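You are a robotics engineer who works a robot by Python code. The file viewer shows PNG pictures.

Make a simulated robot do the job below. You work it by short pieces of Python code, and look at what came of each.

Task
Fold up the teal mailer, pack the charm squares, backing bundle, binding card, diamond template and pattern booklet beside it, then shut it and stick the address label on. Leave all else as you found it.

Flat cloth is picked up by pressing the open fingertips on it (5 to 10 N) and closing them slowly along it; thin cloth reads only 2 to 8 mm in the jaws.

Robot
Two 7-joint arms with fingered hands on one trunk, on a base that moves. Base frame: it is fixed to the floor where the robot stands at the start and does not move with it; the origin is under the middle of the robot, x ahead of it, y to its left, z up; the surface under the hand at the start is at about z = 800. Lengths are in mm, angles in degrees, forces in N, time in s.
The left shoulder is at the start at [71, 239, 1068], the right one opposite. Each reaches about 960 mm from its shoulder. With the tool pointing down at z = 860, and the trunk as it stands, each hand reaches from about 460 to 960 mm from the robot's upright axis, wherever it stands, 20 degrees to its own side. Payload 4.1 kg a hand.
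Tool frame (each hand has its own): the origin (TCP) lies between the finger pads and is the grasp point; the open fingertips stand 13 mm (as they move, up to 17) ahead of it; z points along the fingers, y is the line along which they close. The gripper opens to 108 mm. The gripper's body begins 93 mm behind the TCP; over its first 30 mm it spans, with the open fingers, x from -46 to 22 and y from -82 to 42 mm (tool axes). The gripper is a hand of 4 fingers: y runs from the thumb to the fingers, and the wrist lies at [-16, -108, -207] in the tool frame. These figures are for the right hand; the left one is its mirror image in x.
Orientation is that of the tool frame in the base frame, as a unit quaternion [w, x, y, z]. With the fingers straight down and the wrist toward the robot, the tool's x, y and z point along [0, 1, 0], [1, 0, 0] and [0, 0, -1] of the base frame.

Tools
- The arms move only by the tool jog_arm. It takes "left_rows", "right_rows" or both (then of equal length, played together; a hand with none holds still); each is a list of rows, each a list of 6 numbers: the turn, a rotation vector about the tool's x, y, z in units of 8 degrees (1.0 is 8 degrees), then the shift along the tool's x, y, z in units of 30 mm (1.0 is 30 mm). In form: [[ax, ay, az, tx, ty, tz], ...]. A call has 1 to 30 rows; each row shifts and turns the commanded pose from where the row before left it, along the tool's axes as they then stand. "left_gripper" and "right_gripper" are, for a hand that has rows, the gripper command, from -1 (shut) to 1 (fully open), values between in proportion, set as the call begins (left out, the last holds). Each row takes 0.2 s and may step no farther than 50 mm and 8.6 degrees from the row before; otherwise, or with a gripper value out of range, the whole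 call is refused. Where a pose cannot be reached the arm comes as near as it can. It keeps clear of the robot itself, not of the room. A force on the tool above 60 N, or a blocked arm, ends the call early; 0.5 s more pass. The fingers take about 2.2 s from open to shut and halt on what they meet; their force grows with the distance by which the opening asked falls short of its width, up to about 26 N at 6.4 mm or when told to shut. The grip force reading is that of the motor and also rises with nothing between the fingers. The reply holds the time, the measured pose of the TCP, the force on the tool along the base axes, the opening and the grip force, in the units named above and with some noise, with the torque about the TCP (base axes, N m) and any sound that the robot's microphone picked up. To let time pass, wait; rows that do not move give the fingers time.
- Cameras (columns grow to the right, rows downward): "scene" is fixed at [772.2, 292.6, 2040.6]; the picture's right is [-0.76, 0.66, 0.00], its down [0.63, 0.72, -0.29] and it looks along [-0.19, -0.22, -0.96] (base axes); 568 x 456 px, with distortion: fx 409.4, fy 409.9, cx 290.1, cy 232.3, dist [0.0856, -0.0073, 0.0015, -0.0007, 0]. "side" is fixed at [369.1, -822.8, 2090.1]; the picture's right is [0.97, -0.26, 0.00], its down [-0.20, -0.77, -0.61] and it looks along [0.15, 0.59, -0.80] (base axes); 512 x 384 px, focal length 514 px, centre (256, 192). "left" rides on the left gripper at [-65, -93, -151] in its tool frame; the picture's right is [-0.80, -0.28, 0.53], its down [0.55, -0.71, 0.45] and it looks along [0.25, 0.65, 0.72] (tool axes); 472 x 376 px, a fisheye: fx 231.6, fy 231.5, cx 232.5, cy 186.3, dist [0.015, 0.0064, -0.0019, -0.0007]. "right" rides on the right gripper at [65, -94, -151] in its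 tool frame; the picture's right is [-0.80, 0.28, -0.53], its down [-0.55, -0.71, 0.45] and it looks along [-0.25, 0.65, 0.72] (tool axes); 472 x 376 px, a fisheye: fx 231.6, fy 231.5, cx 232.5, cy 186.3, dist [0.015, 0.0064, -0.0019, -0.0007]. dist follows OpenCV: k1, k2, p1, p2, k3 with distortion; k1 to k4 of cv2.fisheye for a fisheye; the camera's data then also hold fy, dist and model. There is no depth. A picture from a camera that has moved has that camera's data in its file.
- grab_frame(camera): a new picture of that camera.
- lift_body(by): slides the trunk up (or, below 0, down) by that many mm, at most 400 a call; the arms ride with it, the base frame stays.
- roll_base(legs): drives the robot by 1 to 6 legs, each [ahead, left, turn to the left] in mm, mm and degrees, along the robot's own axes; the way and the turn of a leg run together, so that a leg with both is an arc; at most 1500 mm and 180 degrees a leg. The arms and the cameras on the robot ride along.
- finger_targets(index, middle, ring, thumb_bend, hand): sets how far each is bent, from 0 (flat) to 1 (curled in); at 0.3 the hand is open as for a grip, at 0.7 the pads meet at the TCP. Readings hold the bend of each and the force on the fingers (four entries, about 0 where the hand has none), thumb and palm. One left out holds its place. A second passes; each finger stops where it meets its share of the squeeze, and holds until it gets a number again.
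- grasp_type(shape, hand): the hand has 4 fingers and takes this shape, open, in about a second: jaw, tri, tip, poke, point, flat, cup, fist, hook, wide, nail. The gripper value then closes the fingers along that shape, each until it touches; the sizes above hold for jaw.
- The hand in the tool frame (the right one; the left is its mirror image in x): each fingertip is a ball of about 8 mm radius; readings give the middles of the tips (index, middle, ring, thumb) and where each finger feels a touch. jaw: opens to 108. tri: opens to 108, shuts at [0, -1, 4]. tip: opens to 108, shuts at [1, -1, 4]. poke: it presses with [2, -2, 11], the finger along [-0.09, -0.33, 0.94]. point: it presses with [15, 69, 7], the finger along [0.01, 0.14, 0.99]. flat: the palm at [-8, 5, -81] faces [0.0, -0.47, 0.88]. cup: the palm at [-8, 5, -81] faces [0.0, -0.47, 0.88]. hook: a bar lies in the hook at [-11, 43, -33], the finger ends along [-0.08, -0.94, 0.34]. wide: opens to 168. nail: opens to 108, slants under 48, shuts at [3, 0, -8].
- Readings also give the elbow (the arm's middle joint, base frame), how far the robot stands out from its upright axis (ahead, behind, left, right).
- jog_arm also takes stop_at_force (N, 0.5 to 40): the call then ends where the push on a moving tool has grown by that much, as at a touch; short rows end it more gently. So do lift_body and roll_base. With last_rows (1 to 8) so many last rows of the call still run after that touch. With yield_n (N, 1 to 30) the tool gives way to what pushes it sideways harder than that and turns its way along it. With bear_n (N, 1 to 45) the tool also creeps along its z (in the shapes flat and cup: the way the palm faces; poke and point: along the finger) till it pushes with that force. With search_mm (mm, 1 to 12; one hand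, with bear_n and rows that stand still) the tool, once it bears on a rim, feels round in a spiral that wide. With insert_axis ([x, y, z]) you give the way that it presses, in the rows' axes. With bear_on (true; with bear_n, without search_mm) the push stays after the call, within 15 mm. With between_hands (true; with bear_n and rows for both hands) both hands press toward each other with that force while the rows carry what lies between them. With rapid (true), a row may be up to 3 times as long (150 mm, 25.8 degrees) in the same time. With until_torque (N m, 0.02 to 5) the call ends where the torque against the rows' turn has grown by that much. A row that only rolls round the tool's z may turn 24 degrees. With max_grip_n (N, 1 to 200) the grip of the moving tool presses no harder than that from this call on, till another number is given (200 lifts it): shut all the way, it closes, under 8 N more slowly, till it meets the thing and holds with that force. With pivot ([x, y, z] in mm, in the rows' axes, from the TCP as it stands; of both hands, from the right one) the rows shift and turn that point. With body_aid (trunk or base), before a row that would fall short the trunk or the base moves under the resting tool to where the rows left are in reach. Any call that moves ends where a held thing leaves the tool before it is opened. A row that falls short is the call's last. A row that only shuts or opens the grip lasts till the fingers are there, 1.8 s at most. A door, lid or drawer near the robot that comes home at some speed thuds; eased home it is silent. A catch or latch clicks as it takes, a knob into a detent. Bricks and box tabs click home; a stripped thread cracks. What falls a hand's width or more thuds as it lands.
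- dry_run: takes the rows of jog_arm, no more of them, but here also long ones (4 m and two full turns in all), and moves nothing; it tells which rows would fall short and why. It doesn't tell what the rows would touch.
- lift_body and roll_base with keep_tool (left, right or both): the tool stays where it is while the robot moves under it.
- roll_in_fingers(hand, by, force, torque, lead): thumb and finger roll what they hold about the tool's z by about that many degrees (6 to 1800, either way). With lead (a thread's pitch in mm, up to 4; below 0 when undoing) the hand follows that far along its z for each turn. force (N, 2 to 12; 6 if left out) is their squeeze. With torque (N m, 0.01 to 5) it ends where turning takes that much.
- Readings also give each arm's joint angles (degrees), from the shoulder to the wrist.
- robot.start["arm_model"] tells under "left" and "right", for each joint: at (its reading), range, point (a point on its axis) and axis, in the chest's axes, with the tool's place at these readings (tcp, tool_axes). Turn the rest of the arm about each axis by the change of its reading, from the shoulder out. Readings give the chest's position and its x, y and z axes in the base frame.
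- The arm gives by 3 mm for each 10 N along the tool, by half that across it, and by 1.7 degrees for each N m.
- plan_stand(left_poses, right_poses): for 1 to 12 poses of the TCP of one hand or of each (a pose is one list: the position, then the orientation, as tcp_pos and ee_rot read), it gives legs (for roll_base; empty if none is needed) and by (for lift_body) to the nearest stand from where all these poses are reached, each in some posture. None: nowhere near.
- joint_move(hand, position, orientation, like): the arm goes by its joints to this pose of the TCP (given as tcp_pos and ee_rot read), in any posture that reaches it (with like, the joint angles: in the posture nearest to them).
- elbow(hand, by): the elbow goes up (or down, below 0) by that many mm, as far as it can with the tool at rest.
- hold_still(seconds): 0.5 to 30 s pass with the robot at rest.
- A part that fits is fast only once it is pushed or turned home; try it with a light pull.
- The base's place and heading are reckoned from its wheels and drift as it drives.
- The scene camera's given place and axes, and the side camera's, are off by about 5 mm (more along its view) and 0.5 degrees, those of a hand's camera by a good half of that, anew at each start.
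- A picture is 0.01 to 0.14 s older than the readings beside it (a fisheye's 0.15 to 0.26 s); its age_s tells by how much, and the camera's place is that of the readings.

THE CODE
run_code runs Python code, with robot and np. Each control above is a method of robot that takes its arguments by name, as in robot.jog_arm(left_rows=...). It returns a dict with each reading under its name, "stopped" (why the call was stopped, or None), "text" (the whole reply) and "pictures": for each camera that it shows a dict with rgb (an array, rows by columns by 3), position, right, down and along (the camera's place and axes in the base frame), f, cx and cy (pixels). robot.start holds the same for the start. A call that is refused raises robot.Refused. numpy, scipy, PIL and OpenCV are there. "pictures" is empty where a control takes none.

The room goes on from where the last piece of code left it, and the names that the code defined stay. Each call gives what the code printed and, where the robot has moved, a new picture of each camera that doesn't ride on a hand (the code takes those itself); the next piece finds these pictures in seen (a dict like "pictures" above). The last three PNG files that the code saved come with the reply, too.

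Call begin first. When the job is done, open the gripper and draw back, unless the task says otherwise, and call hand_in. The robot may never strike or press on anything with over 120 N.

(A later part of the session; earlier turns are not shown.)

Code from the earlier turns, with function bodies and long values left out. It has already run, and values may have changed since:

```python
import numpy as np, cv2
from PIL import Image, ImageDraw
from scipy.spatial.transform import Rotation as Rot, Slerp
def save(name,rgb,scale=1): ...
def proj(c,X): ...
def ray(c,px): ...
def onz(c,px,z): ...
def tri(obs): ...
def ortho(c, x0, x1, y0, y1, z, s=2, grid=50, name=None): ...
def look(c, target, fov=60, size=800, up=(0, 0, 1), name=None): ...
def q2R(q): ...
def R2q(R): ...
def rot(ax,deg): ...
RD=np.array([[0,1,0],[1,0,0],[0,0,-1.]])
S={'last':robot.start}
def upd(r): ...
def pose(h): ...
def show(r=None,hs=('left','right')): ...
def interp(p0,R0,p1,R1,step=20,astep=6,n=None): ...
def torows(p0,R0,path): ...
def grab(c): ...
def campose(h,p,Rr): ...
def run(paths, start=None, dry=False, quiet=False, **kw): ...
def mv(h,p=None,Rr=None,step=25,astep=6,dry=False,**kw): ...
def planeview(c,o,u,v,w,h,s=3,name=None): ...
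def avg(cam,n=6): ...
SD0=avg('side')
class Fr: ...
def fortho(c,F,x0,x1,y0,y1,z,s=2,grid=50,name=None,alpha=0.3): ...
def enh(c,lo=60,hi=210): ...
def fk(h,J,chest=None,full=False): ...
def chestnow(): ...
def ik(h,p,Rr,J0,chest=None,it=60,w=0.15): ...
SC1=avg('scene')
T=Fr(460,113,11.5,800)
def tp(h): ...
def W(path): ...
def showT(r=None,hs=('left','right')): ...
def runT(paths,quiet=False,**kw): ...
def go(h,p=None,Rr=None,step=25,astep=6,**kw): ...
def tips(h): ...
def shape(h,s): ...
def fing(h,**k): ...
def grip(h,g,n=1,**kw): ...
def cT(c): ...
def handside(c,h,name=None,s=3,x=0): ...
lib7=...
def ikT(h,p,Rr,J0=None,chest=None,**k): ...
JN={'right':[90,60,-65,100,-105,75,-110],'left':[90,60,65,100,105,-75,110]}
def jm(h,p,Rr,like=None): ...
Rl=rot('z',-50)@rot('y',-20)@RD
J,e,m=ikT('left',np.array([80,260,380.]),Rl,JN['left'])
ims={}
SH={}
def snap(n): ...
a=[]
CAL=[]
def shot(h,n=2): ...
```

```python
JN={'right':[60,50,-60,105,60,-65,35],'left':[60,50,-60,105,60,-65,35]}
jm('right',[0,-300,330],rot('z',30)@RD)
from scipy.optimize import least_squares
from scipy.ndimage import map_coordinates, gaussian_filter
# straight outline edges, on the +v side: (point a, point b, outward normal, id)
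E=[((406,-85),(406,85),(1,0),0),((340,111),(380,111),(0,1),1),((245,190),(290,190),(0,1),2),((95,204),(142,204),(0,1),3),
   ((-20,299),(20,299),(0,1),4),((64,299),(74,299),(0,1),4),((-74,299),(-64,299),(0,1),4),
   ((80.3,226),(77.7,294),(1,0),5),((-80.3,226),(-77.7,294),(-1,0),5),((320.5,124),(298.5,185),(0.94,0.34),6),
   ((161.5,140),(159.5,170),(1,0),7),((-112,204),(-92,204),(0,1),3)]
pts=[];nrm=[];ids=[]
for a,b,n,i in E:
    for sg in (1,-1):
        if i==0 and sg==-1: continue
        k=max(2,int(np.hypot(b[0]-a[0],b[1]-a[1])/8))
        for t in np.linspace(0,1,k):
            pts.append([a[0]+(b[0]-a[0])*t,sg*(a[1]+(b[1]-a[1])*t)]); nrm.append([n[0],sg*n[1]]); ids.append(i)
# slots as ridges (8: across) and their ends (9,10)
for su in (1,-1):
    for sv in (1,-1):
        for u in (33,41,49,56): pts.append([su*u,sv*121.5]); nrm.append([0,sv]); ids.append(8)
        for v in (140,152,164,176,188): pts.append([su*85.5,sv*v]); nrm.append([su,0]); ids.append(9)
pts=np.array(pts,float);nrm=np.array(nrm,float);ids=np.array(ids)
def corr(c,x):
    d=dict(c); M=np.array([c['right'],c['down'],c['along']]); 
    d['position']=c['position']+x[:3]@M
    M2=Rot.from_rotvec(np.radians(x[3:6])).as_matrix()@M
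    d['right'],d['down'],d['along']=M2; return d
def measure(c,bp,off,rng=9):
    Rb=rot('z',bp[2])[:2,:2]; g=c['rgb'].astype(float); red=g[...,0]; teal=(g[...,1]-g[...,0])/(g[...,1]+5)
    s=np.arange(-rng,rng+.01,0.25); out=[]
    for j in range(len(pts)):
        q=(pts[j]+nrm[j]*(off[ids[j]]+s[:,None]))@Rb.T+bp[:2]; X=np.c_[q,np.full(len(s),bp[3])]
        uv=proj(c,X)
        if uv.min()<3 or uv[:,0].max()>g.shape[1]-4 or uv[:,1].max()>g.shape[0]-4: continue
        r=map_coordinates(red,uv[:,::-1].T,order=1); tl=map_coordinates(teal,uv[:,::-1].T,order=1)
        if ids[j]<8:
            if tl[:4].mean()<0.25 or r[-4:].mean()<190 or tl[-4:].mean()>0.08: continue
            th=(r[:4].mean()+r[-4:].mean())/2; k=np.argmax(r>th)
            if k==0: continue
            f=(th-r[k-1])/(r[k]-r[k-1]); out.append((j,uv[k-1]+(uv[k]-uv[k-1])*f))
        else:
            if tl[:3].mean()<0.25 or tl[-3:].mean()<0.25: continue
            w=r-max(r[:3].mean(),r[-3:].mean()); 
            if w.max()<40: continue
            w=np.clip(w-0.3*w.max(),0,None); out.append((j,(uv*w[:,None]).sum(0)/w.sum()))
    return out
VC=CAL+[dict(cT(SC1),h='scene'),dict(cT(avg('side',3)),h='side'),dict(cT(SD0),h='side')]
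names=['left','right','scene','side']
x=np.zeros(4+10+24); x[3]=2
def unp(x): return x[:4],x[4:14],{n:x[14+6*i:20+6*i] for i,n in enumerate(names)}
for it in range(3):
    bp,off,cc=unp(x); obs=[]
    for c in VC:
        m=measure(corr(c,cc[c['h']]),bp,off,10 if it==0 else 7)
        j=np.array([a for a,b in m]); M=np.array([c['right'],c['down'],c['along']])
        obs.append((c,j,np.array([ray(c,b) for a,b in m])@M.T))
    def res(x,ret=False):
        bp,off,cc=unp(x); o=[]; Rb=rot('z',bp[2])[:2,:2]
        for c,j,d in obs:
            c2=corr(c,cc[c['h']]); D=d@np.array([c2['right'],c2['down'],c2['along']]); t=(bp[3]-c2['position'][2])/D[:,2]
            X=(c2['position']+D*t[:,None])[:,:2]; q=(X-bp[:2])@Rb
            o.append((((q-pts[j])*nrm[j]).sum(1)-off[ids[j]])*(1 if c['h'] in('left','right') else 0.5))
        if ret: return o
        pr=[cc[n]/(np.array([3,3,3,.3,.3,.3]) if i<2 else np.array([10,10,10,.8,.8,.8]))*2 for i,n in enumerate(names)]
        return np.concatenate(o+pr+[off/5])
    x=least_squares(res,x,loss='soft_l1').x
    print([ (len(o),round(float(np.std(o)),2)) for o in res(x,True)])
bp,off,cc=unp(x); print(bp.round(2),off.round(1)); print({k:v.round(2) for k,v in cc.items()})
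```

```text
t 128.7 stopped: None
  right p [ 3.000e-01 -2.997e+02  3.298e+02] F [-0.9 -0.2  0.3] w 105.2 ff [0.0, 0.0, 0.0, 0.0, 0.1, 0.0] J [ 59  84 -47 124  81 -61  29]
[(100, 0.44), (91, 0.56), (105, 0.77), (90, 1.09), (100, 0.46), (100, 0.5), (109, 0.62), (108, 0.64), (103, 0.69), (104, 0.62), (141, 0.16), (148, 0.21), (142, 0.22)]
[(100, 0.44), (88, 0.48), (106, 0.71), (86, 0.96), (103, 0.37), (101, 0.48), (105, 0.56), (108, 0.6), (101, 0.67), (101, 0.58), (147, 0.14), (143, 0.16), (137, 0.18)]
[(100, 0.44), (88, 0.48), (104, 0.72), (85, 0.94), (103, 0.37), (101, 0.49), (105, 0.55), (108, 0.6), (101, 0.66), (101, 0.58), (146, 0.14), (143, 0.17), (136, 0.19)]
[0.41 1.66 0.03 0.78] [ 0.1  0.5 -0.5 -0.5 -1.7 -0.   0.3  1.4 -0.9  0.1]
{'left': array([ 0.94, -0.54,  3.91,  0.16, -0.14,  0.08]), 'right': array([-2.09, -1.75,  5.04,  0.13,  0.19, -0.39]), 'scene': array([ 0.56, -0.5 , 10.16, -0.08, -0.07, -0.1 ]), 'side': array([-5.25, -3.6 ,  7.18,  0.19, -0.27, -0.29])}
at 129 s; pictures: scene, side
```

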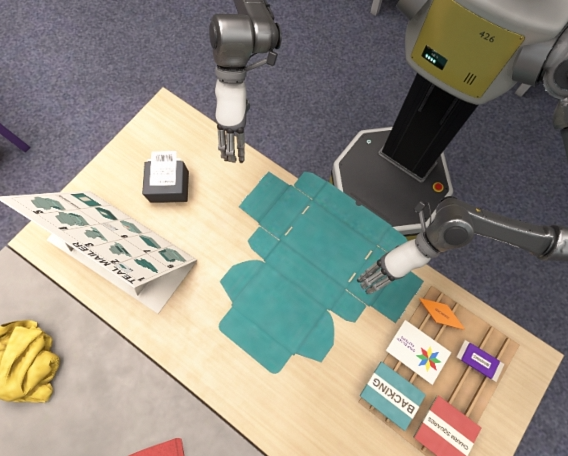

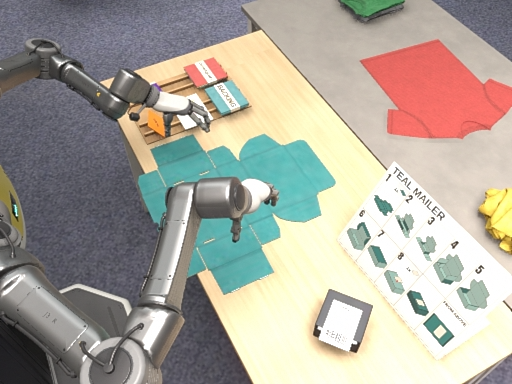

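```python
CC={k:v.copy() for k,v in cc.items()}
lib8=r'''
def cam(n,k=1):
    c=corr(cT(avg(n,k) if k>1 else grab(n)),CC[n]); c['h']=n; return c
def H(Rr=np.eye(3),t=(0,0,0)):
    M=np.eye(4); M[:3,:3]=Rr; M[:3,3]=t; return M
def hinge(p,ax,deg):
    Rr=rot(ax,deg); p=np.array(p,float); return H(Rr,p-Rr@p)
def mir(P): return [(a,-b) for a,b in P]
def miru(P): return [(-a,b) for a,b in P]
EAR=[(87,125),(87,203.5),(148,203.5),(160,182),(163,125)]
DUST=[(170,117),(172,130),(182,148),(205,168),(240,189.5),(297,189.5),(323,117)]
PAN={ # name: parent, hinge point, axis, polygon (flat coordinates)
 'base':(None,None,None,[(-84,-128),(-84,128),(84,128),(84,-128)]),
 'F':('base',(-84,0),(0,1,0),[(-84,-125),(-84,125),(-167,125),(-167,-125)]),
 'B':('base',(84,0),(0,-1,0),[(84,-125),(84,125),(168,125),(168,-125)]),
 'FL':('F',(0,125),(1,0,0),miru(EAR)),'FR':('F',(0,-125),(-1,0,0),mir(miru(EAR))),
 'BL':('B',(0,125),(1,0,0),EAR),'BR':('B',(0,-125),(-1,0,0),mir(EAR)),
 'L':('base',(0,128),(1,0,0),[(-84,128),(84,128),(84,212),(-84,212)]),
 'Ls':('L',(0,212),(1,0,0),[(-82,212),(82,212),(82,218),(-82,218)]),
 'Li':('Ls',(0,218),(1,0,0),[(-80.5,218),(80.5,218),(77.5,297.5),(-77.5,297.5)]),
 'R':('base',(0,-128),(-1,0,0),mir([(-84,128),(84,128),(84,212),(-84,212)])),
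 'Rs':('R',(0,-212),(-1,0,0),mir([(-82,212),(82,212),(82,218),(-82,218)])),
 'Ri':('Rs',(0,-218),(-1,0,0),mir([(-80.5,218),(80.5,218),(77.5,297.5),(-77.5,297.5)])),
 'lid':('B',(168,0),(0,-1,0),[(168,-117),(168,117),(331,117),(331,-117)]),
 'DL':('lid',(0,117),(1,0,0),DUST),'DR':('lid',(0,-117),(-1,0,0),mir(DUST)),
 'tuck':('lid',(331,0),(0,-1,0),[(331,-111.5),(331,111.5),(388,111.5),(401,106),(406,93),(406,-93),(401,-106),(388,-111.5)])}
BX=dict(u=0.4,v=1.7,a=0.03,z=1.0)
for k in PAN:
    if k!='base': BX[k]=0.
def boxT(st=None):
    s=dict(BX); s.update(st or {}); Ms={'base':H(rot('z',s['a'])@rot('y',s.get('pitch',0))@rot('x',s.get('roll',0)),(s['u'],s['v'],s['z']))}
    for k,(par,hp,ax,poly) in PAN.items():
        if par: Ms[k]=Ms[par]@hinge((hp[0],hp[1],0),ax,s[k])
    return Ms
def ap(M,P): 
    P=np.asarray(P,float); return P@M[:3,:3].T+M[:3,3]
def boxpolys(st=None):
    Ms=boxT(st); return {k:ap(Ms[k],np.c_[np.array(PAN[k][3],float),np.zeros(len(PAN[k][3]))]) for k in PAN}
def overlay(c,st=None,s=2,name=None,only=None,col=(255,0,0),extra=None):
    im=np.array(Image.fromarray(c['rgb']).resize((int(c['rgb'].shape[1]*s),int(c['rgb'].shape[0]*s)),Image.LANCZOS))
    for k,Pq in boxpolys(st).items():
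        if only is not None and k not in only: continue
        X=np.concatenate([np.linspace(Pq[i],Pq[(i+1)%len(Pq)],12) for i in range(len(Pq))])
        ok=((X-c['position'])@c['along'])>5
        uv=(proj(c,X)+0.5)*s-0.5
        for i in range(len(uv)-1):
            if ok[i] and ok[i+1] and np.abs(uv[i:i+2]).max()<5000: cv2.line(im,tuple((uv[i]*8).astype(int)),tuple((uv[i+1]*8).astype(int)),col,1,cv2.LINE_AA,3)
    if extra is not None:
        for q in (proj(c,extra)+0.5)*s-0.5: cv2.circle(im,tuple(q.astype(int)),3,(255,255,0),1)
    if name: save(name,im)
    return im
def view(c,target,fov,size=700,up=(0,0,1)):
    return look(c,target,fov,size,up)
def fixed(name='f.png',st=None,tgt=(30,0,40),fov=24,size=800,ov=True,k=2):
    o=[]
    for n in ('scene','side'):
        v=view(cam(n,k),tgt,fov,size,up=(1,0,0) if n=='scene' else (0,0,1)); o.append(overlay(v,st,1,only=None if ov else []))
    save(name,np.hstack(o))
def Ro(yaw=0,pitch=0,roll=0):
    # fingers down; pitch>0 lifts the fingers toward where they head; roll about the heading
    return rot('z',yaw)@rot('y',-pitch)@rot('x',roll)@RD
def hold(t=1.0): return upd(robot.hold_still(seconds=t))
def force(h): return np.array(S['last'][h+'_contact_force'])@T.R
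def touch(h,d,f=3,step=3,**kw):
    p,Rr=tp(h); return go(h,p+np.array(d,float),Rr,step=step,stop_at_force=f,**kw)
def bear(h,f,n=6,on=True):
    kw=dict(bear_on=True) if on else {}
    r=upd(robot.jog_arm(**{h+'_rows':[[0.]*6]*n},bear_n=f,**kw)); showT(r,(h,)); return r
'''
open('lib8.py','w').write(lib8); exec(lib8)
np.set_printoptions(suppress=True,linewidth=200)
go('left',[20,15,60],Ro(-80))
touch('left',[0,0,-60],3)
hold(1); showT(hs=('left',)); print(tips('left').round(1))
bear('left',12); print(tips('left').round(1)); print(S['last']['text'])
overlay(cam('left'),name='l.png');
```

```text
t 132.0 stopped: None
  left p [21.7 13.1 58.6] F [-0.1  0.9  0.7] w 107.7 ff [0.0, 0.0, 0.1, 0.0, 0.1, 0.1] J [ 62  40 -74  98  79 -45 -13]
t 135.8 stopped: stopped in row 17 (left hand): the force on the tool changed by as much as was asked; the commanded pose now lies on the row's line, as far along as the tool got
  left p [22.6 13.6 15. ] F [ 0.   0.6 -0.4] w 107.7 ff [0.0, 0.1, 0.1, 0.1, 0.1, 0.1] J [ 59  37 -75  94  78 -42 -16]
   stopped in row 17 (left hand) the force on the tool changed by as much as was asked; the commanded pose now lies on the row's line, as far along as the tool got
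t 136.8 stopped: None
  left p [21.9 14.9 15.9] F [-0.7  0.7 -0.8] w 107.7 ff [0.1, 0.1, 0.0, 0.0, 0.0, 0.1] J [ 59  37 -76  94  78 -42 -16]
   left_mean force [0.08, 0.32, 0.06]
   right_mean force [0.0, 0.15, -0.03]
[[ 23.9 -46.4  11.8]
 [ 42.1 -44.6  11.4]
 [ 60.8 -41.1  15.5]
 [ 18.3  75.5  13.6]]
t 138.4 stopped: None
  left p [22.5 13.5 14.3] F [-1.7  4.1 13.6] w 107.3 ff [0.0, 12.7, 0.1, 0.0, 0.3, 0.1] J [ 59  37 -75  93  78 -41 -18]
   left_mean force [-1.21, 1.91, 10.28]
   left_still pressing with 12
   left_touch [None, [10.7, 62.7, 12.4], None, None]
   right_mean force [-0.05, -0.24, -0.08]
[[ 24.5 -47.9  11.7]
 [ 43.1 -44.3  11.3]
 [ 61.4 -42.6  15.6]
 [ 18.9  74.   10.5]]
time: 138.4
left_tcp_pos: [479.4, 130.7, 814.3]
left_ee_rot: [0.01, 0.982, 0.187, 0.004]
left_contact_force: [-2.5, 3.7, 13.6]
left_mean force: [-1.21, 1.91, 10.28]
left_still pressing with: 12
left_moment: [-0.65, -0.4, -0.06]
left_gripper_width: 107.3
left_finger_force: 0.0
left_shape: jaw
left_bend: [0.3, 0.31, 0.3, 0.3]
left_finger forces: [0.0, 12.7, 0.1, 0.0, 0.3, 0.1]
left_fingertips: [[-8.8, 60.7, 3.8], [10.1, 60.4, 4.3], [28.5, 62.0, 0.1], [7.0, -60.3, 2.6]]
left_touch: [-, [10.7, 62.7, 12.4], -, -]
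left_joint angles: [58.6, 37.3, -75.0, 93.3, 78.0, -41.2, -17.7]
left_elbow: [196.2, 457.6, 1110.4]
right_tcp_pos: [519.7, -182.1, 1130.5]
right_ee_rot: [0.001, 0.409, 0.913, 0.0]
right_contact_force: [-0.2, 0.0, -0.3]
right_mean force: [-0.05, -0.24, -0.08]
right_moment: [0.01, 0.01, -0.01]
right_gripper_width: 105.2
right_finger_force: 0.0
right_shape: jaw
right_bend: [0.31, 0.3, 0.3, 0.31]
right_finger forces: [0.1, 0.1, 0.0, 0.1, 0.1, 0.0]
right_fingertips: [[9.5, 59.3, 5.4], [-9.6, 60.9, 4.3], [-26.7, 61.9, 0.4], [-7.4, -62.9, 1.3]]
right_joint angles: [59.0, 83.4, -47.0, 124.3, 81.0, -60.8, 28.5]
right_elbow: [227.7, -528.5, 1292.2]
left joints allow a turn about the tool's z of: [150.0, -140.0]
trunk travel left (down, up): [-754.0, 186.0]
robot x, y, heading: [-129.6, -1.4, 11.2]
stands out: [686.0, 289.0, 457.0, 655.0]
chest position: [-126.1, -4.6, 1247.7]
chest axes: [[0.9811, 0.1933, -0.0026], [-0.1933, 0.9811, 0.0006], [0.0026, -0.0001, 1.0]]
at 138 s; pictures: scene, side, l.png
```

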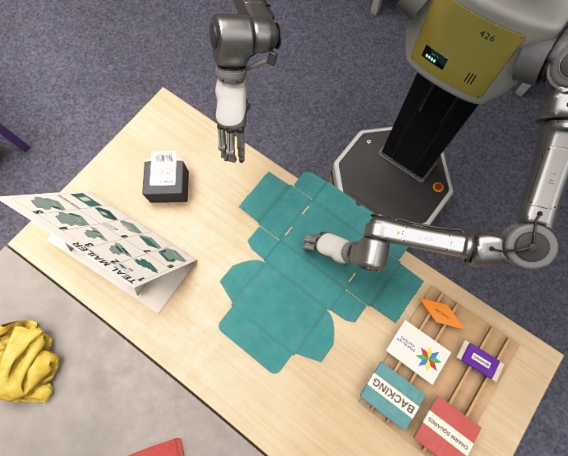

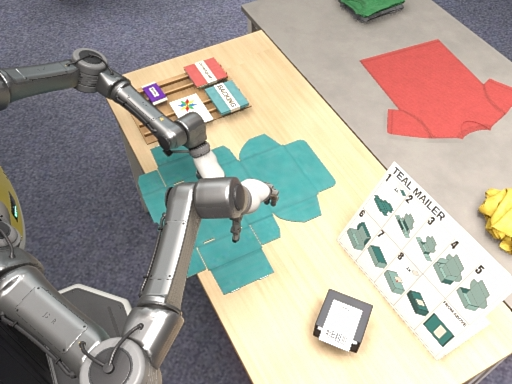

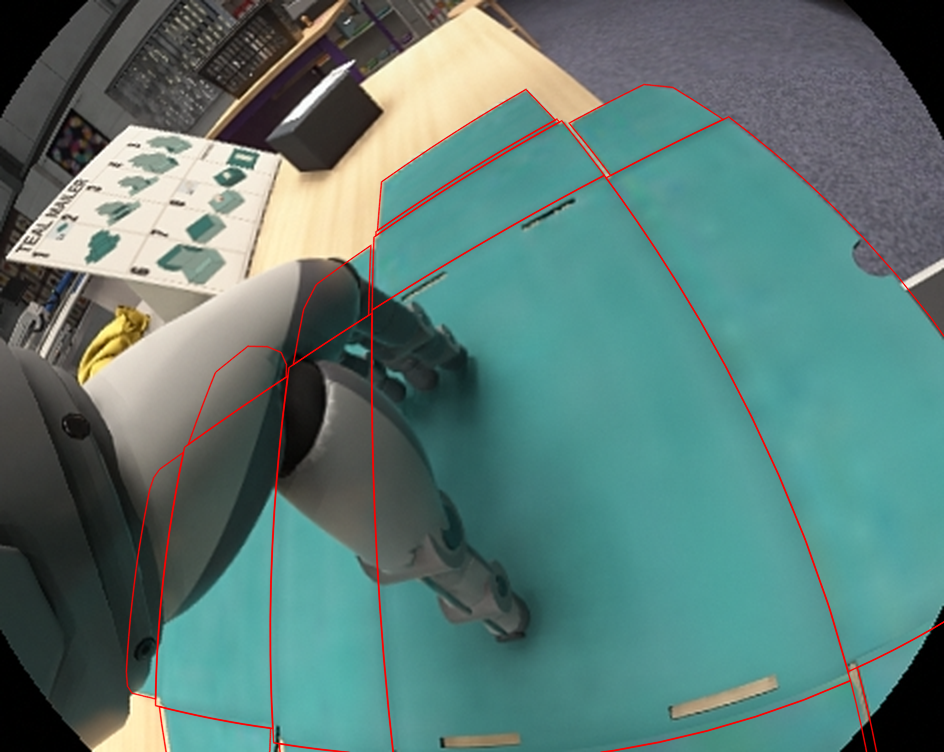

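```python
go('left',[20,15,18],Ro(-80,1.2)); bear('left',14)
shape('right','point'); hold(1); IDX=np.array(S['last']['right_fingertips'][0]); print(S['last']['right_fingertips'])
def tcpfor(tip,Rr,vec): return np.array(tip,float)-Rr@np.array(vec,float)
Rf=Ro(50,50)
for t in ([-200,-130,150],[-200,-130,-16],[-150,-70,-16],[-40,-70,70]):
    J,e,m=ikT('right',tcpfor(t,Rf,IDX),Rf); print(J.round(),round(e,1),round(m))
go('right',tcpfor([-200,-130,150],Rf,IDX),Rf)
go('right',tcpfor([-200,-130,-16],Rf,IDX),Rf,stop_at_force=4,step=15)
print(tips('right').round(1))
overlay(cam('right'),name='r.png');overlay(cam('left'),name='l.png');
```

```text
t 139.0 stopped: None
  left p [19.3 15.8 16. ] F [1.7 1.6 6. ] w 106.9 ff [0.1, 5.9, 0.0, 0.1, 0.0, 0.1] J [ 59  38 -75  94  78 -42 -17]
   left_touch [None, [11.7, 66.2, 12.8], None, None]
t 140.7 stopped: None
  left p [21.4 16.2 13.4] F [ 1.4  1.3 14. ] w 104.7 ff [0.0, 13.9, 0.0, 0.1, 0.8, 0.1] J [ 58  38 -75  94  78 -41 -17]
   left_mean force [1.42, 1.85, 11.41]
   left_still pressing with 14
   left_touch [None, [11.0, 64.4, 12.1], None, [8.6, -62.1, 9.9]]
   right_mean force [-0.07, 0.15, -0.17]
[[14.8, 67.7, -0.2], [-10.4, -7.9, -61.1], [-27.3, -10.3, -67.9], [11.7, 34.0, -28.7]]
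[-22.  50. -31. 125. -20.  15.  45.] 0.0 19
[-16.  42. -42.  99.  -2.  30.  19.] 0.0 45
[ -9.  35. -45.  96.  -4.  23.  21.] 0.0 48
[  6.  40. -46. 101.   5.  12.  27.] 0.0 43
t 147.0 stopped: None
  right p [-216.6 -171.6   97. ] F [0.4 1.4 0.4] w 0.1 ff [0.0, 0.1, 0.0, 0.1, 0.0, 0.0] J [-21  54 -34 128  -1  12  26]
   left_still pressing with 14
   left_touch [None, [10.3, 64.6, 12.8], None, [4.2, -63.2, 9.4]]
t 154.1 stopped: None
  right p [-216.4 -173.7  -67. ] F [ 0.3 -0.5  0.6] w 0.1 ff [0.0, 0.0, 0.0, 0.0, 0.1, 0.0] J [-16  43 -43  99   0  30  18]
   left_still pressing with 14
   left_touch [None, [11.1, 64.3, 12.8], None, [4.0, -64.6, 10.7]]
[[-199.6 -131.   -15.1]
 [-242.  -220.   -33.6]
 [-233.4 -236.   -31.1]
 [-225.4 -166.2  -22.5]]
at 155 s; pictures: scene, side, r.png, l.png
```

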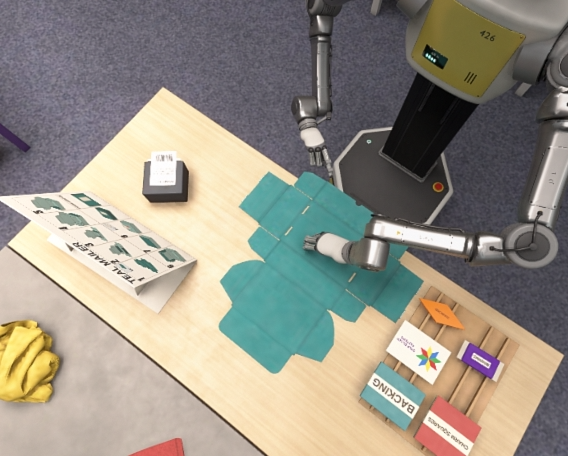

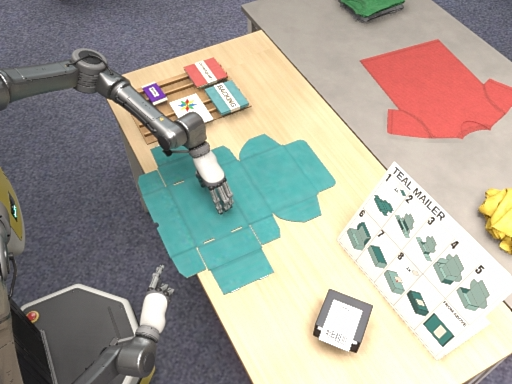

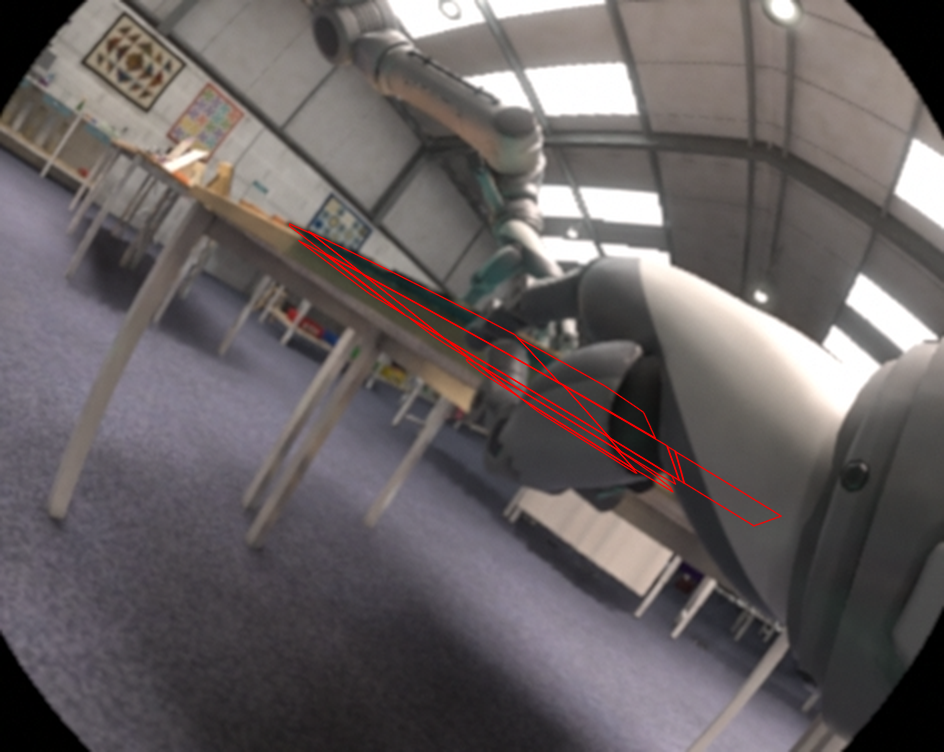

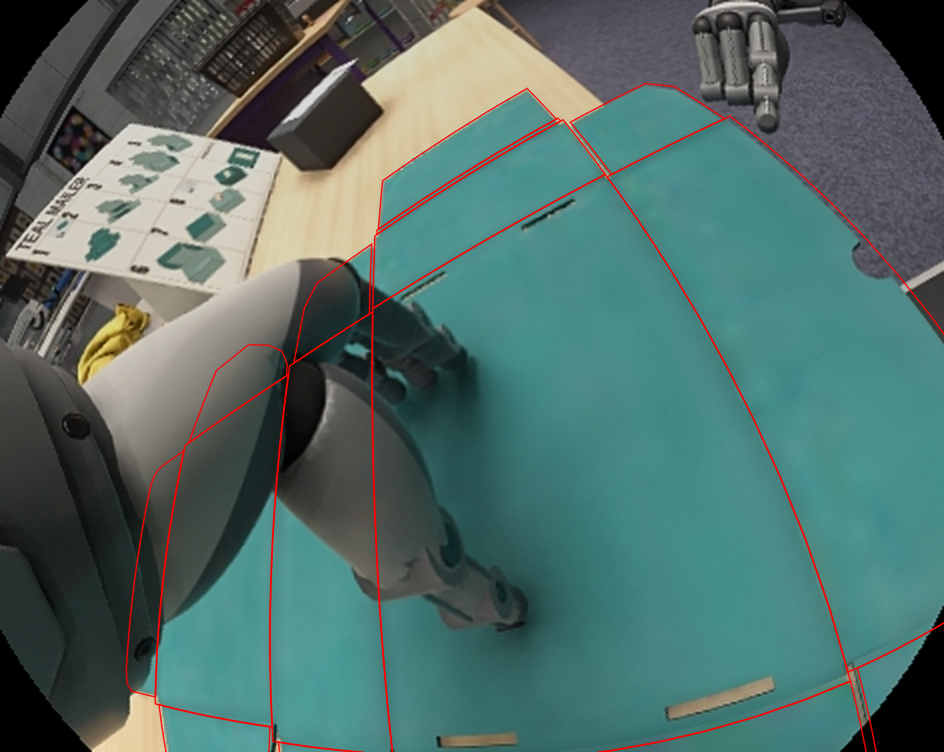

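```python
lib9=r'''
def onpanel(k,flat,n=0,st=None):
    # point of panel k at flat coordinates, n mm off its inner face (negative: outer side)
    return ap(boxT(st)[k],[flat[0],flat[1],n])
def tippath(h,tipsl,Rl,vec,step=8,astep=5):
    p0,R0=tp(h); out=[]
    if not isinstance(Rl,list): Rl=[Rl]*len(tipsl)
    t0=p0+R0@np.array(vec,float)
    for t,Rr in zip(tipsl,Rl):
        t=np.array(t,float)
        n=max(1,int(np.ceil(max(np.linalg.norm(t-t0)/step,np.degrees(Rot.from_matrix(R0.T@Rr).magnitude())/astep,np.linalg.norm((t-Rr@vec)-(t0-R0@vec))/35))))
        for q,Rq in interp(t0,R0,t,Rr,n=n): out.append((q-Rq@np.array(vec,float),Rq))
        t0,R0=t,Rr
    return out
def tipgo(h,tipsl,Rl,vec,step=8,astep=5,**kw):
    if np.ndim(tipsl)==1: tipsl=[tipsl]
    return runT({h:tippath(h,tipsl,Rl,np.array(vec,float),step,astep)},**kw)
def meanF(h,t=1.0):
    r=hold(t); return (np.array(r[h+'_mean force'])@T.R).round(2)
def edgescore(c,segs):
    g=c.setdefault('_g',gaussian_filter(c['rgb'].astype(float),(0.7,0.7,0)))
    sc=[]
    for a,b in segs:
        n=max(3,int(np.linalg.norm(b-a)/4)); X=np.linspace(a,b,n); uv=proj(c,X)
        t=np.gradient(uv,axis=0); t/=np.linalg.norm(t,axis=1,keepdims=True)+1e-9; nn=t[:,::-1]*[1,-1]
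        ok=(uv.min(1)>2)&(uv[:,0]<g.shape[1]-3)&(uv[:,1]<g.shape[0]-3)
        d=np.zeros(n)
        for ch in range(3):
            d+=(map_coordinates(g[...,ch],(uv+nn)[:,::-1].T,order=1)-map_coordinates(g[...,ch],(uv-nn)[:,::-1].T,order=1))**2
        sc.append(np.sqrt(np.sqrt(d))*ok)
    return np.concatenate(sc).sum()
def scan(cs,key,rng,panels,st=None,top=3):
    out=[]
    for a in rng:
        s=dict(st or {}); s[key]=a; Pq=boxpolys(s)
        segs=[(Pq[k][i],Pq[k][(i+1)%len(Pq[k])]) for k in panels for i in range(len(Pq[k]))]
        out.append(sum(edgescore(c,segs) for c in cs))
    out=np.array(out); pk=[i for i in range(len(out)) if out[i]>=out[max(0,i-2):i+3].max()]
    pk.sort(key=lambda i:-out[i]); return [(round(float(rng[i]),1),int(out[i]-np.median(out))) for i in pk[:top]]
'''
open('lib9.py','w').write(lib9); exec(lib9)
BX['z']=2.0
tipgo('right',[[-200,-130,-26],[-150,-70,-26]],Rf,IDX,stop_at_force=4,quiet=True); print(meanF('right',1.5))
prev=-10
for th in (0,5,12,25,45):
    r=tipgo('right',[onpanel('F',(-150,-70),-9,{'F':a}) for a in np.linspace(prev,th,4)[1:]],Rf,IDX,step=5,quiet=True,stop_at_force=12); prev=th
    cs=[cam('left'),cam('side'),cam('scene')]
    print(th,r['stopped'],meanF('right',1.5),S['last']['right_finger forces'],S['last'].get('right_touch'),scan(cs,'F',np.arange(-10,70,1),['F','FL','FR']))
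overlay(cam('left'),{'F':45},name='l.png');
```

```text
[-1.31 -0.66 -0.44]
0 None [-1.07  0.76 -2.7 ] [2.4, 0.0, 0.3, 0.0, 0.0, 0.1] [[11.0, 66.2, -38.6], None, None, None] [(11.0, 958), (34.0, 49), (66.0, -523)]
5 None [-1.12 -0.83 -2.74] [2.8, 0.0, 0.3, 0.0, 0.1, 0.1] [[11.1, 67.2, -38.0], None, [-38.4, 35.2, -78.4], None] [(16.0, 1025), (64.0, -459)]
12 None [-1.1   0.89 -2.92] [3.3, 0.0, 0.1, 0.0, 0.1, 0.0] [[11.1, 66.5, -35.4], None, None, None] [(21.0, 1196), (58.0, -280), (68.0, -442)]
25 None [-0.67  0.26 -3.44] [3.4, 0.0, 0.0, 0.0, 0.0, 0.1] [[10.4, 67.6, -32.4], None, None, None] [(29.0, 1179)]
45 None [-2.54  0.83 -3.36] [4.2, 0.0, 0.0, 0.0, 0.0, 0.0] [[10.7, 71.9, -19.5], None, None, None] [(43.0, 749), (15.0, 78), (69.0, -270)]
at 176 s; pictures: scene, side, l.png
```

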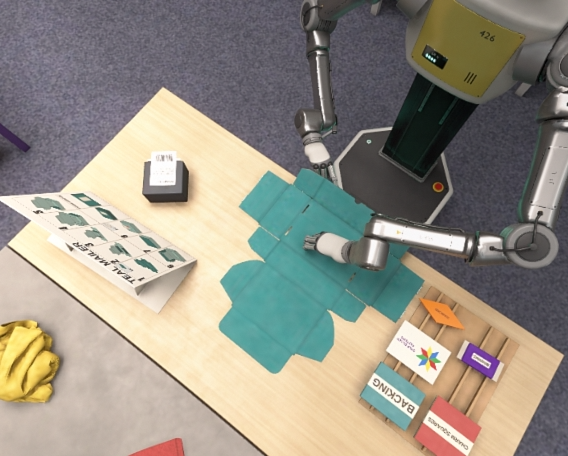

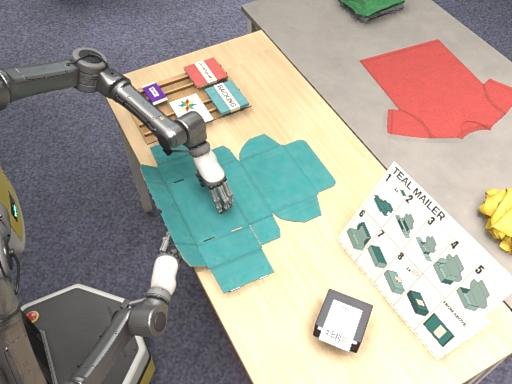

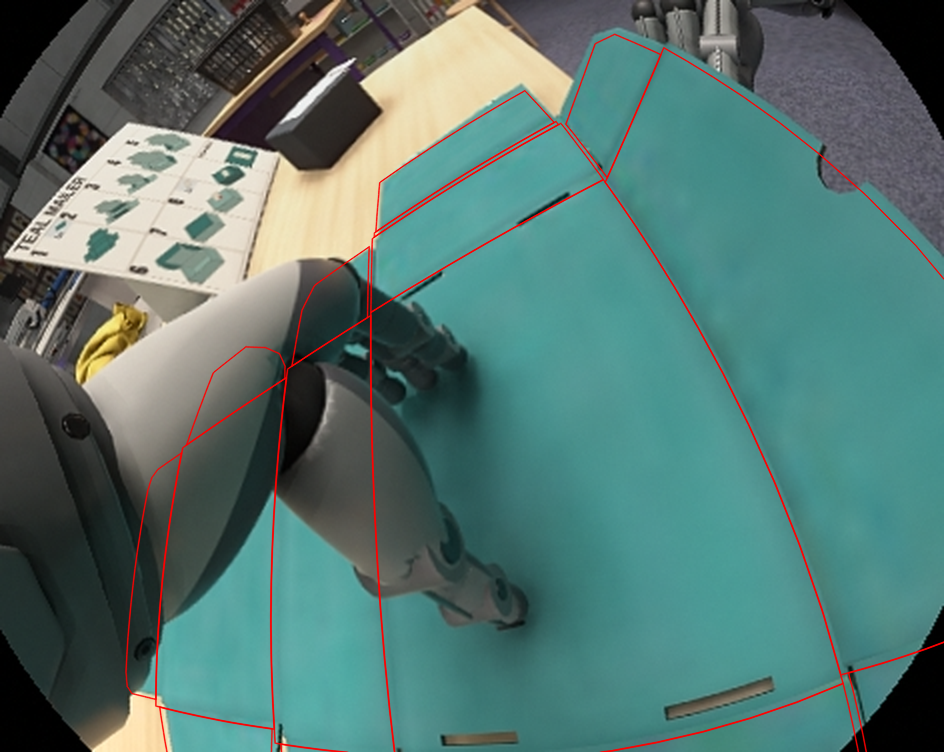

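```python
tipgo('right',[[-190,-110,30]],Rf,IDX,quiet=True)
for i in range(2):
    hold(1.0 if i==0 else 5)
    cs=[cam('left'),cam('side'),cam('scene')]
    s=scan(cs,'F',np.arange(-10,70,1),['F','FL','FR']); print(s)
BX['F']=s[0][0]
overlay(cs[0],name='l.png');fixed()
```

```text
[(19.0, 1201), (58.0, -261), (69.0, -388)]
[(19.0, 1193), (58.0, -264), (69.0, -371)]
at 185 s; pictures: scene, side, l.png, f.png
```

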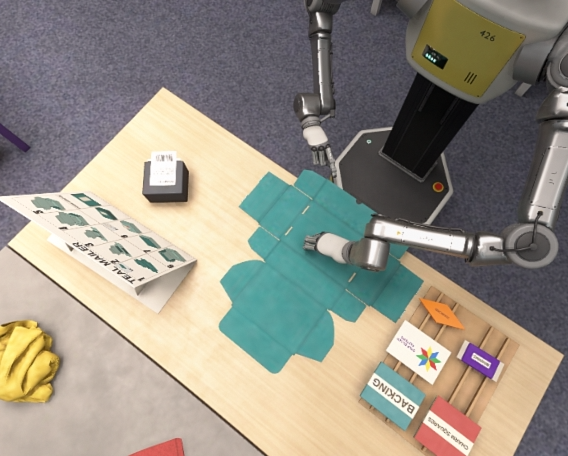

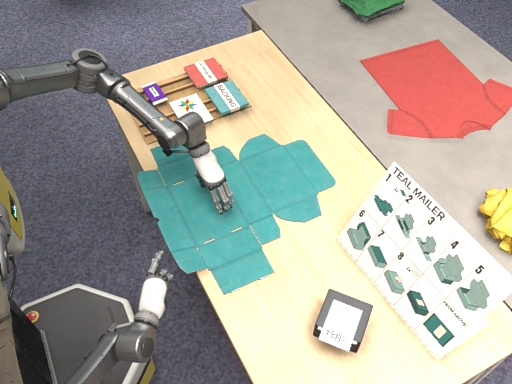

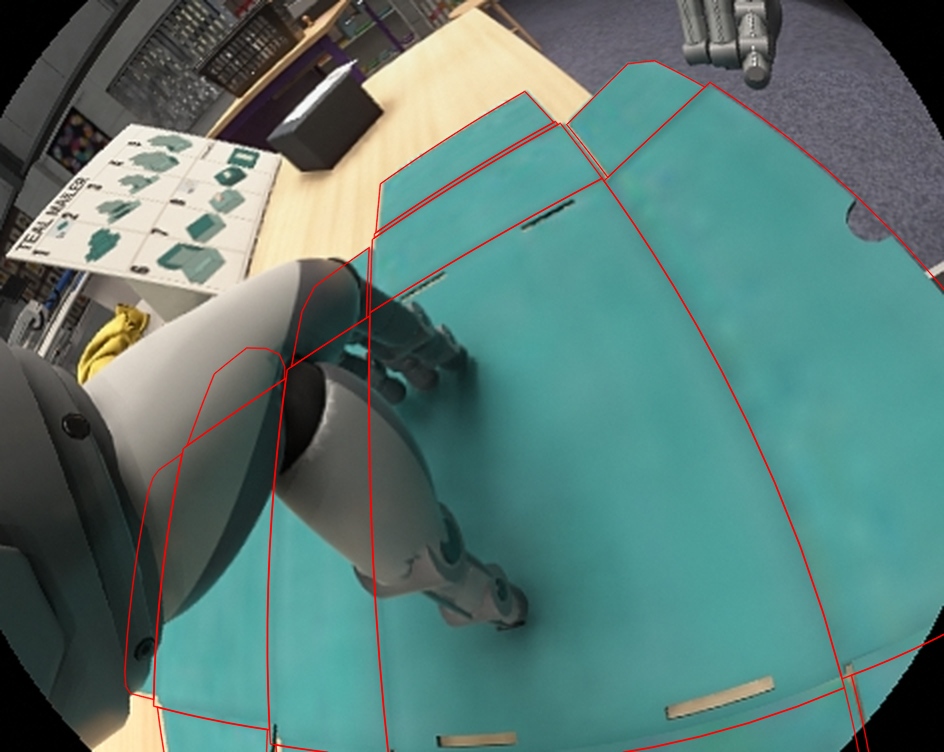

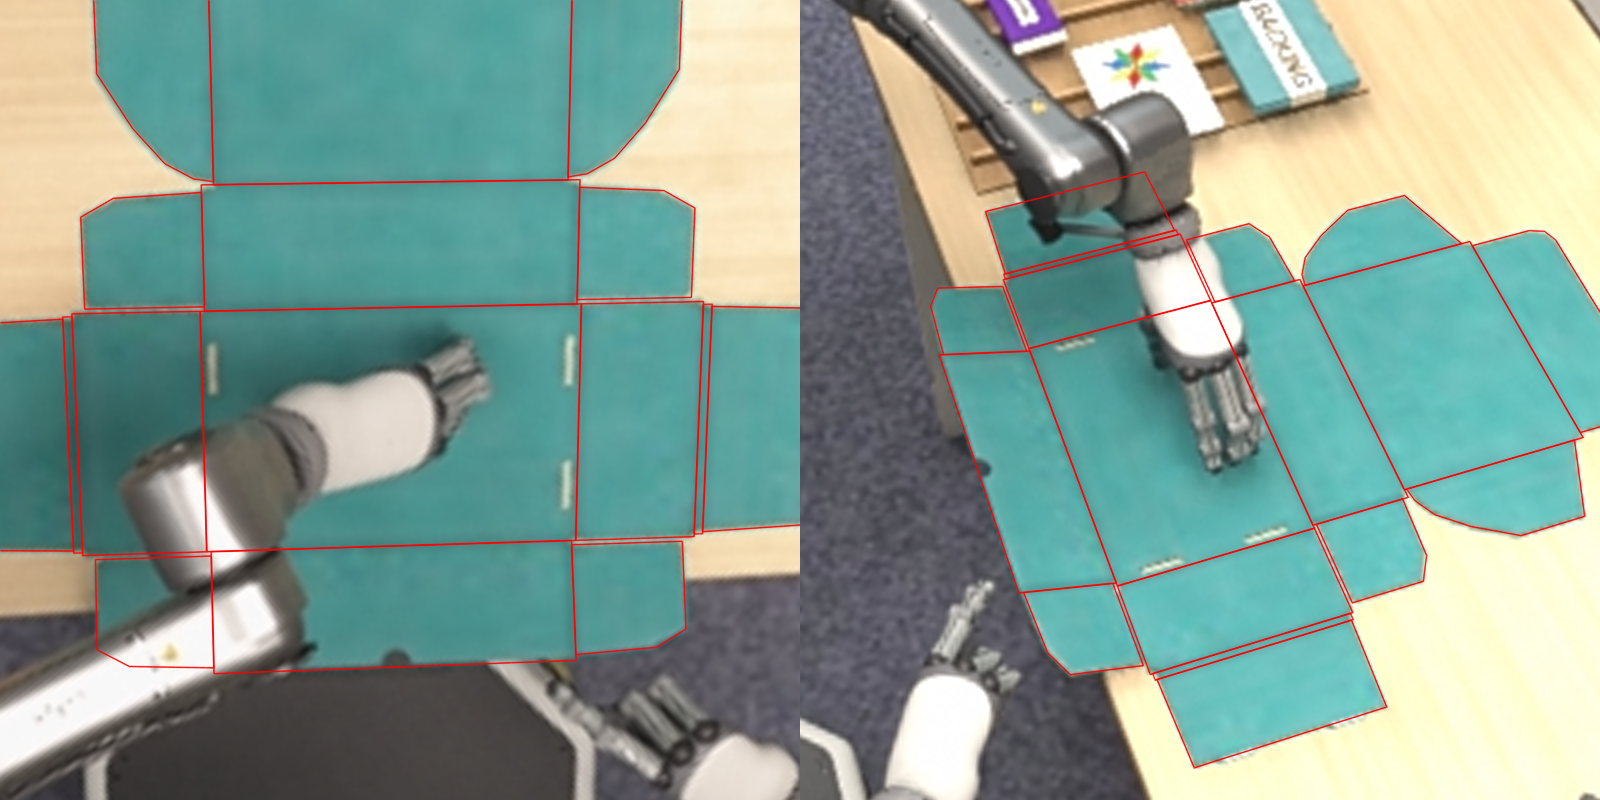

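```python
go('left',[21,16,30],Ro(-80,0),quiet=True); shape('left','jaw')
go('left',[2,15,22],Ro(-88,0.5),quiet=True); touch('left',[0,0,-12],2,step=2,quiet=True); bear('left',20,8)
def foldF(a0,a1,r=68,v=-60,**kw):
    return tipgo('right',[onpanel('F',(-84-r,v),-9.5,{'F':a}) for a in np.linspace(a0,a1,max(2,int(abs(a1-a0)/6)+1))],Rf,IDX,step=8,quiet=True,stop_at_force=14,**kw)
def meas(key,rng,panels,names=('left','side','scene')):
    cs=[cam(n) for n in names]; s=scan(cs,key,rng,panels); return s,cs
tipgo('right',[[-190,-100,-5],onpanel('F',(-152,-60),-9.5,{'F':2})],Rf,IDX,quiet=True)
prev=2
for th in (45,70,90):
    r=foldF(prev,th); prev=th
    print(th,r['stopped'],meanF('right',1.0),S['last']['right_finger forces'],S['last'].get('right_touch'),meas('F',np.arange(0,140,1),['F','FL','FR'])[0])
overlay(cam('left'),{'F':90},name='l.png');
foldF(90,40); hold(1)
s,cs=meas('F',np.arange(0,140,1),['F','FL','FR']); print(s,meanF('right')); BX['F']=s[0][0]
overlay(cs[0],name='a.png');
```

```text
t 190.8 stopped: None
  left p [ 2.8 13.2 14.7] F [-3.5  5.2 20.6] w 105.4 ff [0.1, 16.6, 0.1, 0.0, 4.5, 0.1] J [ 58  38 -74  94  85 -44 -29]
   left_mean force [-3.0, 2.42, 16.88]
   left_still pressing with 20
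   left_touch [None, [9.7, 63.3, 13.1], None, [7.2, -61.0, 8.1]]
   right_mean force [0.03, 0.0, -0.02]
45 None [-1.73  0.04 -3.55] [3.7, 0.0, 0.0, 0.0, 0.0, 0.0] [[11.4, 73.7, -2.9], None, None, None] [(47.0, 1032), (87.0, 522), (18.0, 202)]
70 None [-3.31 -0.4  -2.4 ] [3.7, 0.0, 0.1, 0.1, 0.0, 0.0] [[11.0, 76.0, 4.8], None, None, None] [(73.0, 1389), (85.0, 727), (53.0, 530)]
90 None [-3.11 -0.07 -0.65] [3.1, 0.0, 0.0, 0.0, 0.0, 0.0] [[12.1, 75.1, 5.1], None, None, None] [(93.0, 2075), (83.0, 1822), (54.0, 723)]
[(64.0, 1040), (54.0, 621), (86.0, 589)] [ 0.1  -0.09 -0.05]
at 209 s; pictures: scene, side, l.png, a.png
```

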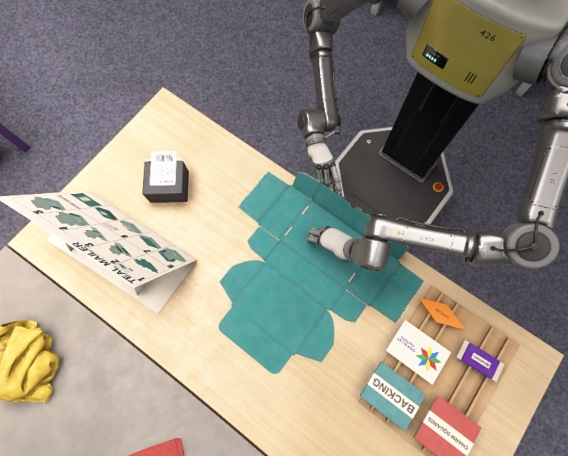

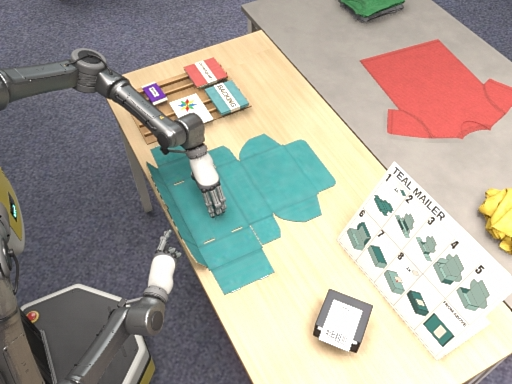

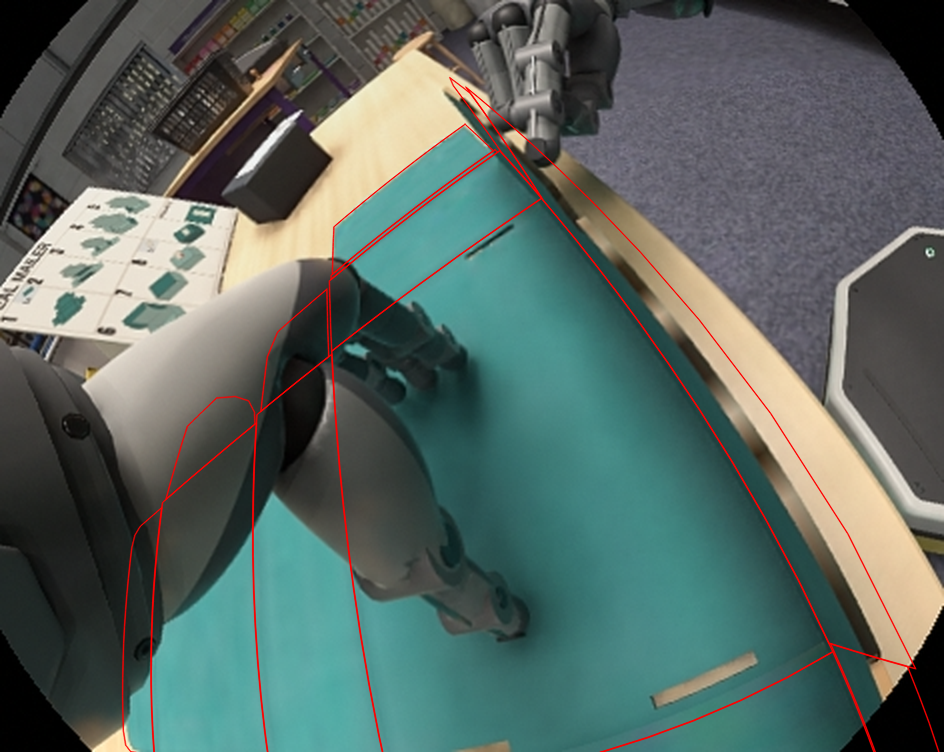

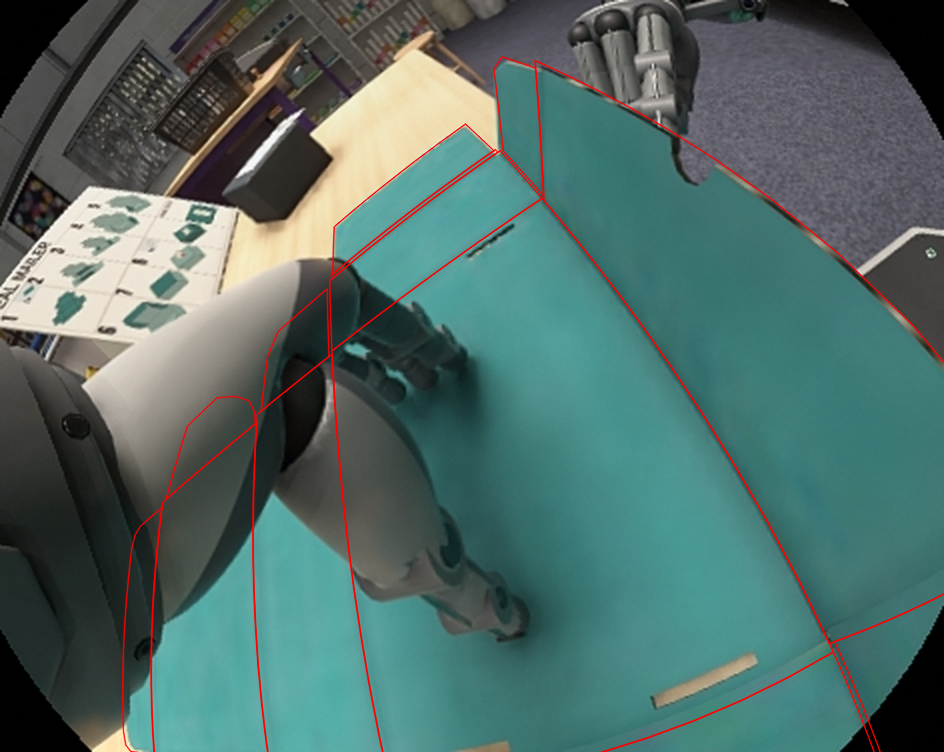

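```python
r=foldF(40,114); print(r['stopped'],meanF('right',1.0),S['last'].get('right_touch'))
s,cs=meas('F',np.arange(100,140,1),['F','FL','FR']); print(s)
overlay(cs[0],{'F':s[0][0]},name='l.png');
foldF(114,65); hold(1)
s,cs=meas('F',np.arange(70,110,0.5),['F','FL','FR']); print(s,meanF('right')); BX['F']=s[0][0]
overlay(cs[0],name='a.png'); fixed()
```

```text
None [-5.66 -0.97  0.23] [None, None, [-36.3, 18.9, -32.9], None]
[(112.0, 1042), (100.0, 76)]
[(81.5, 1154), (79.5, 1139), (70.5, 15)] [-0.08 -0.   -0.13]
at 219 s; pictures: scene, side, l.png, a.png, f.png
```

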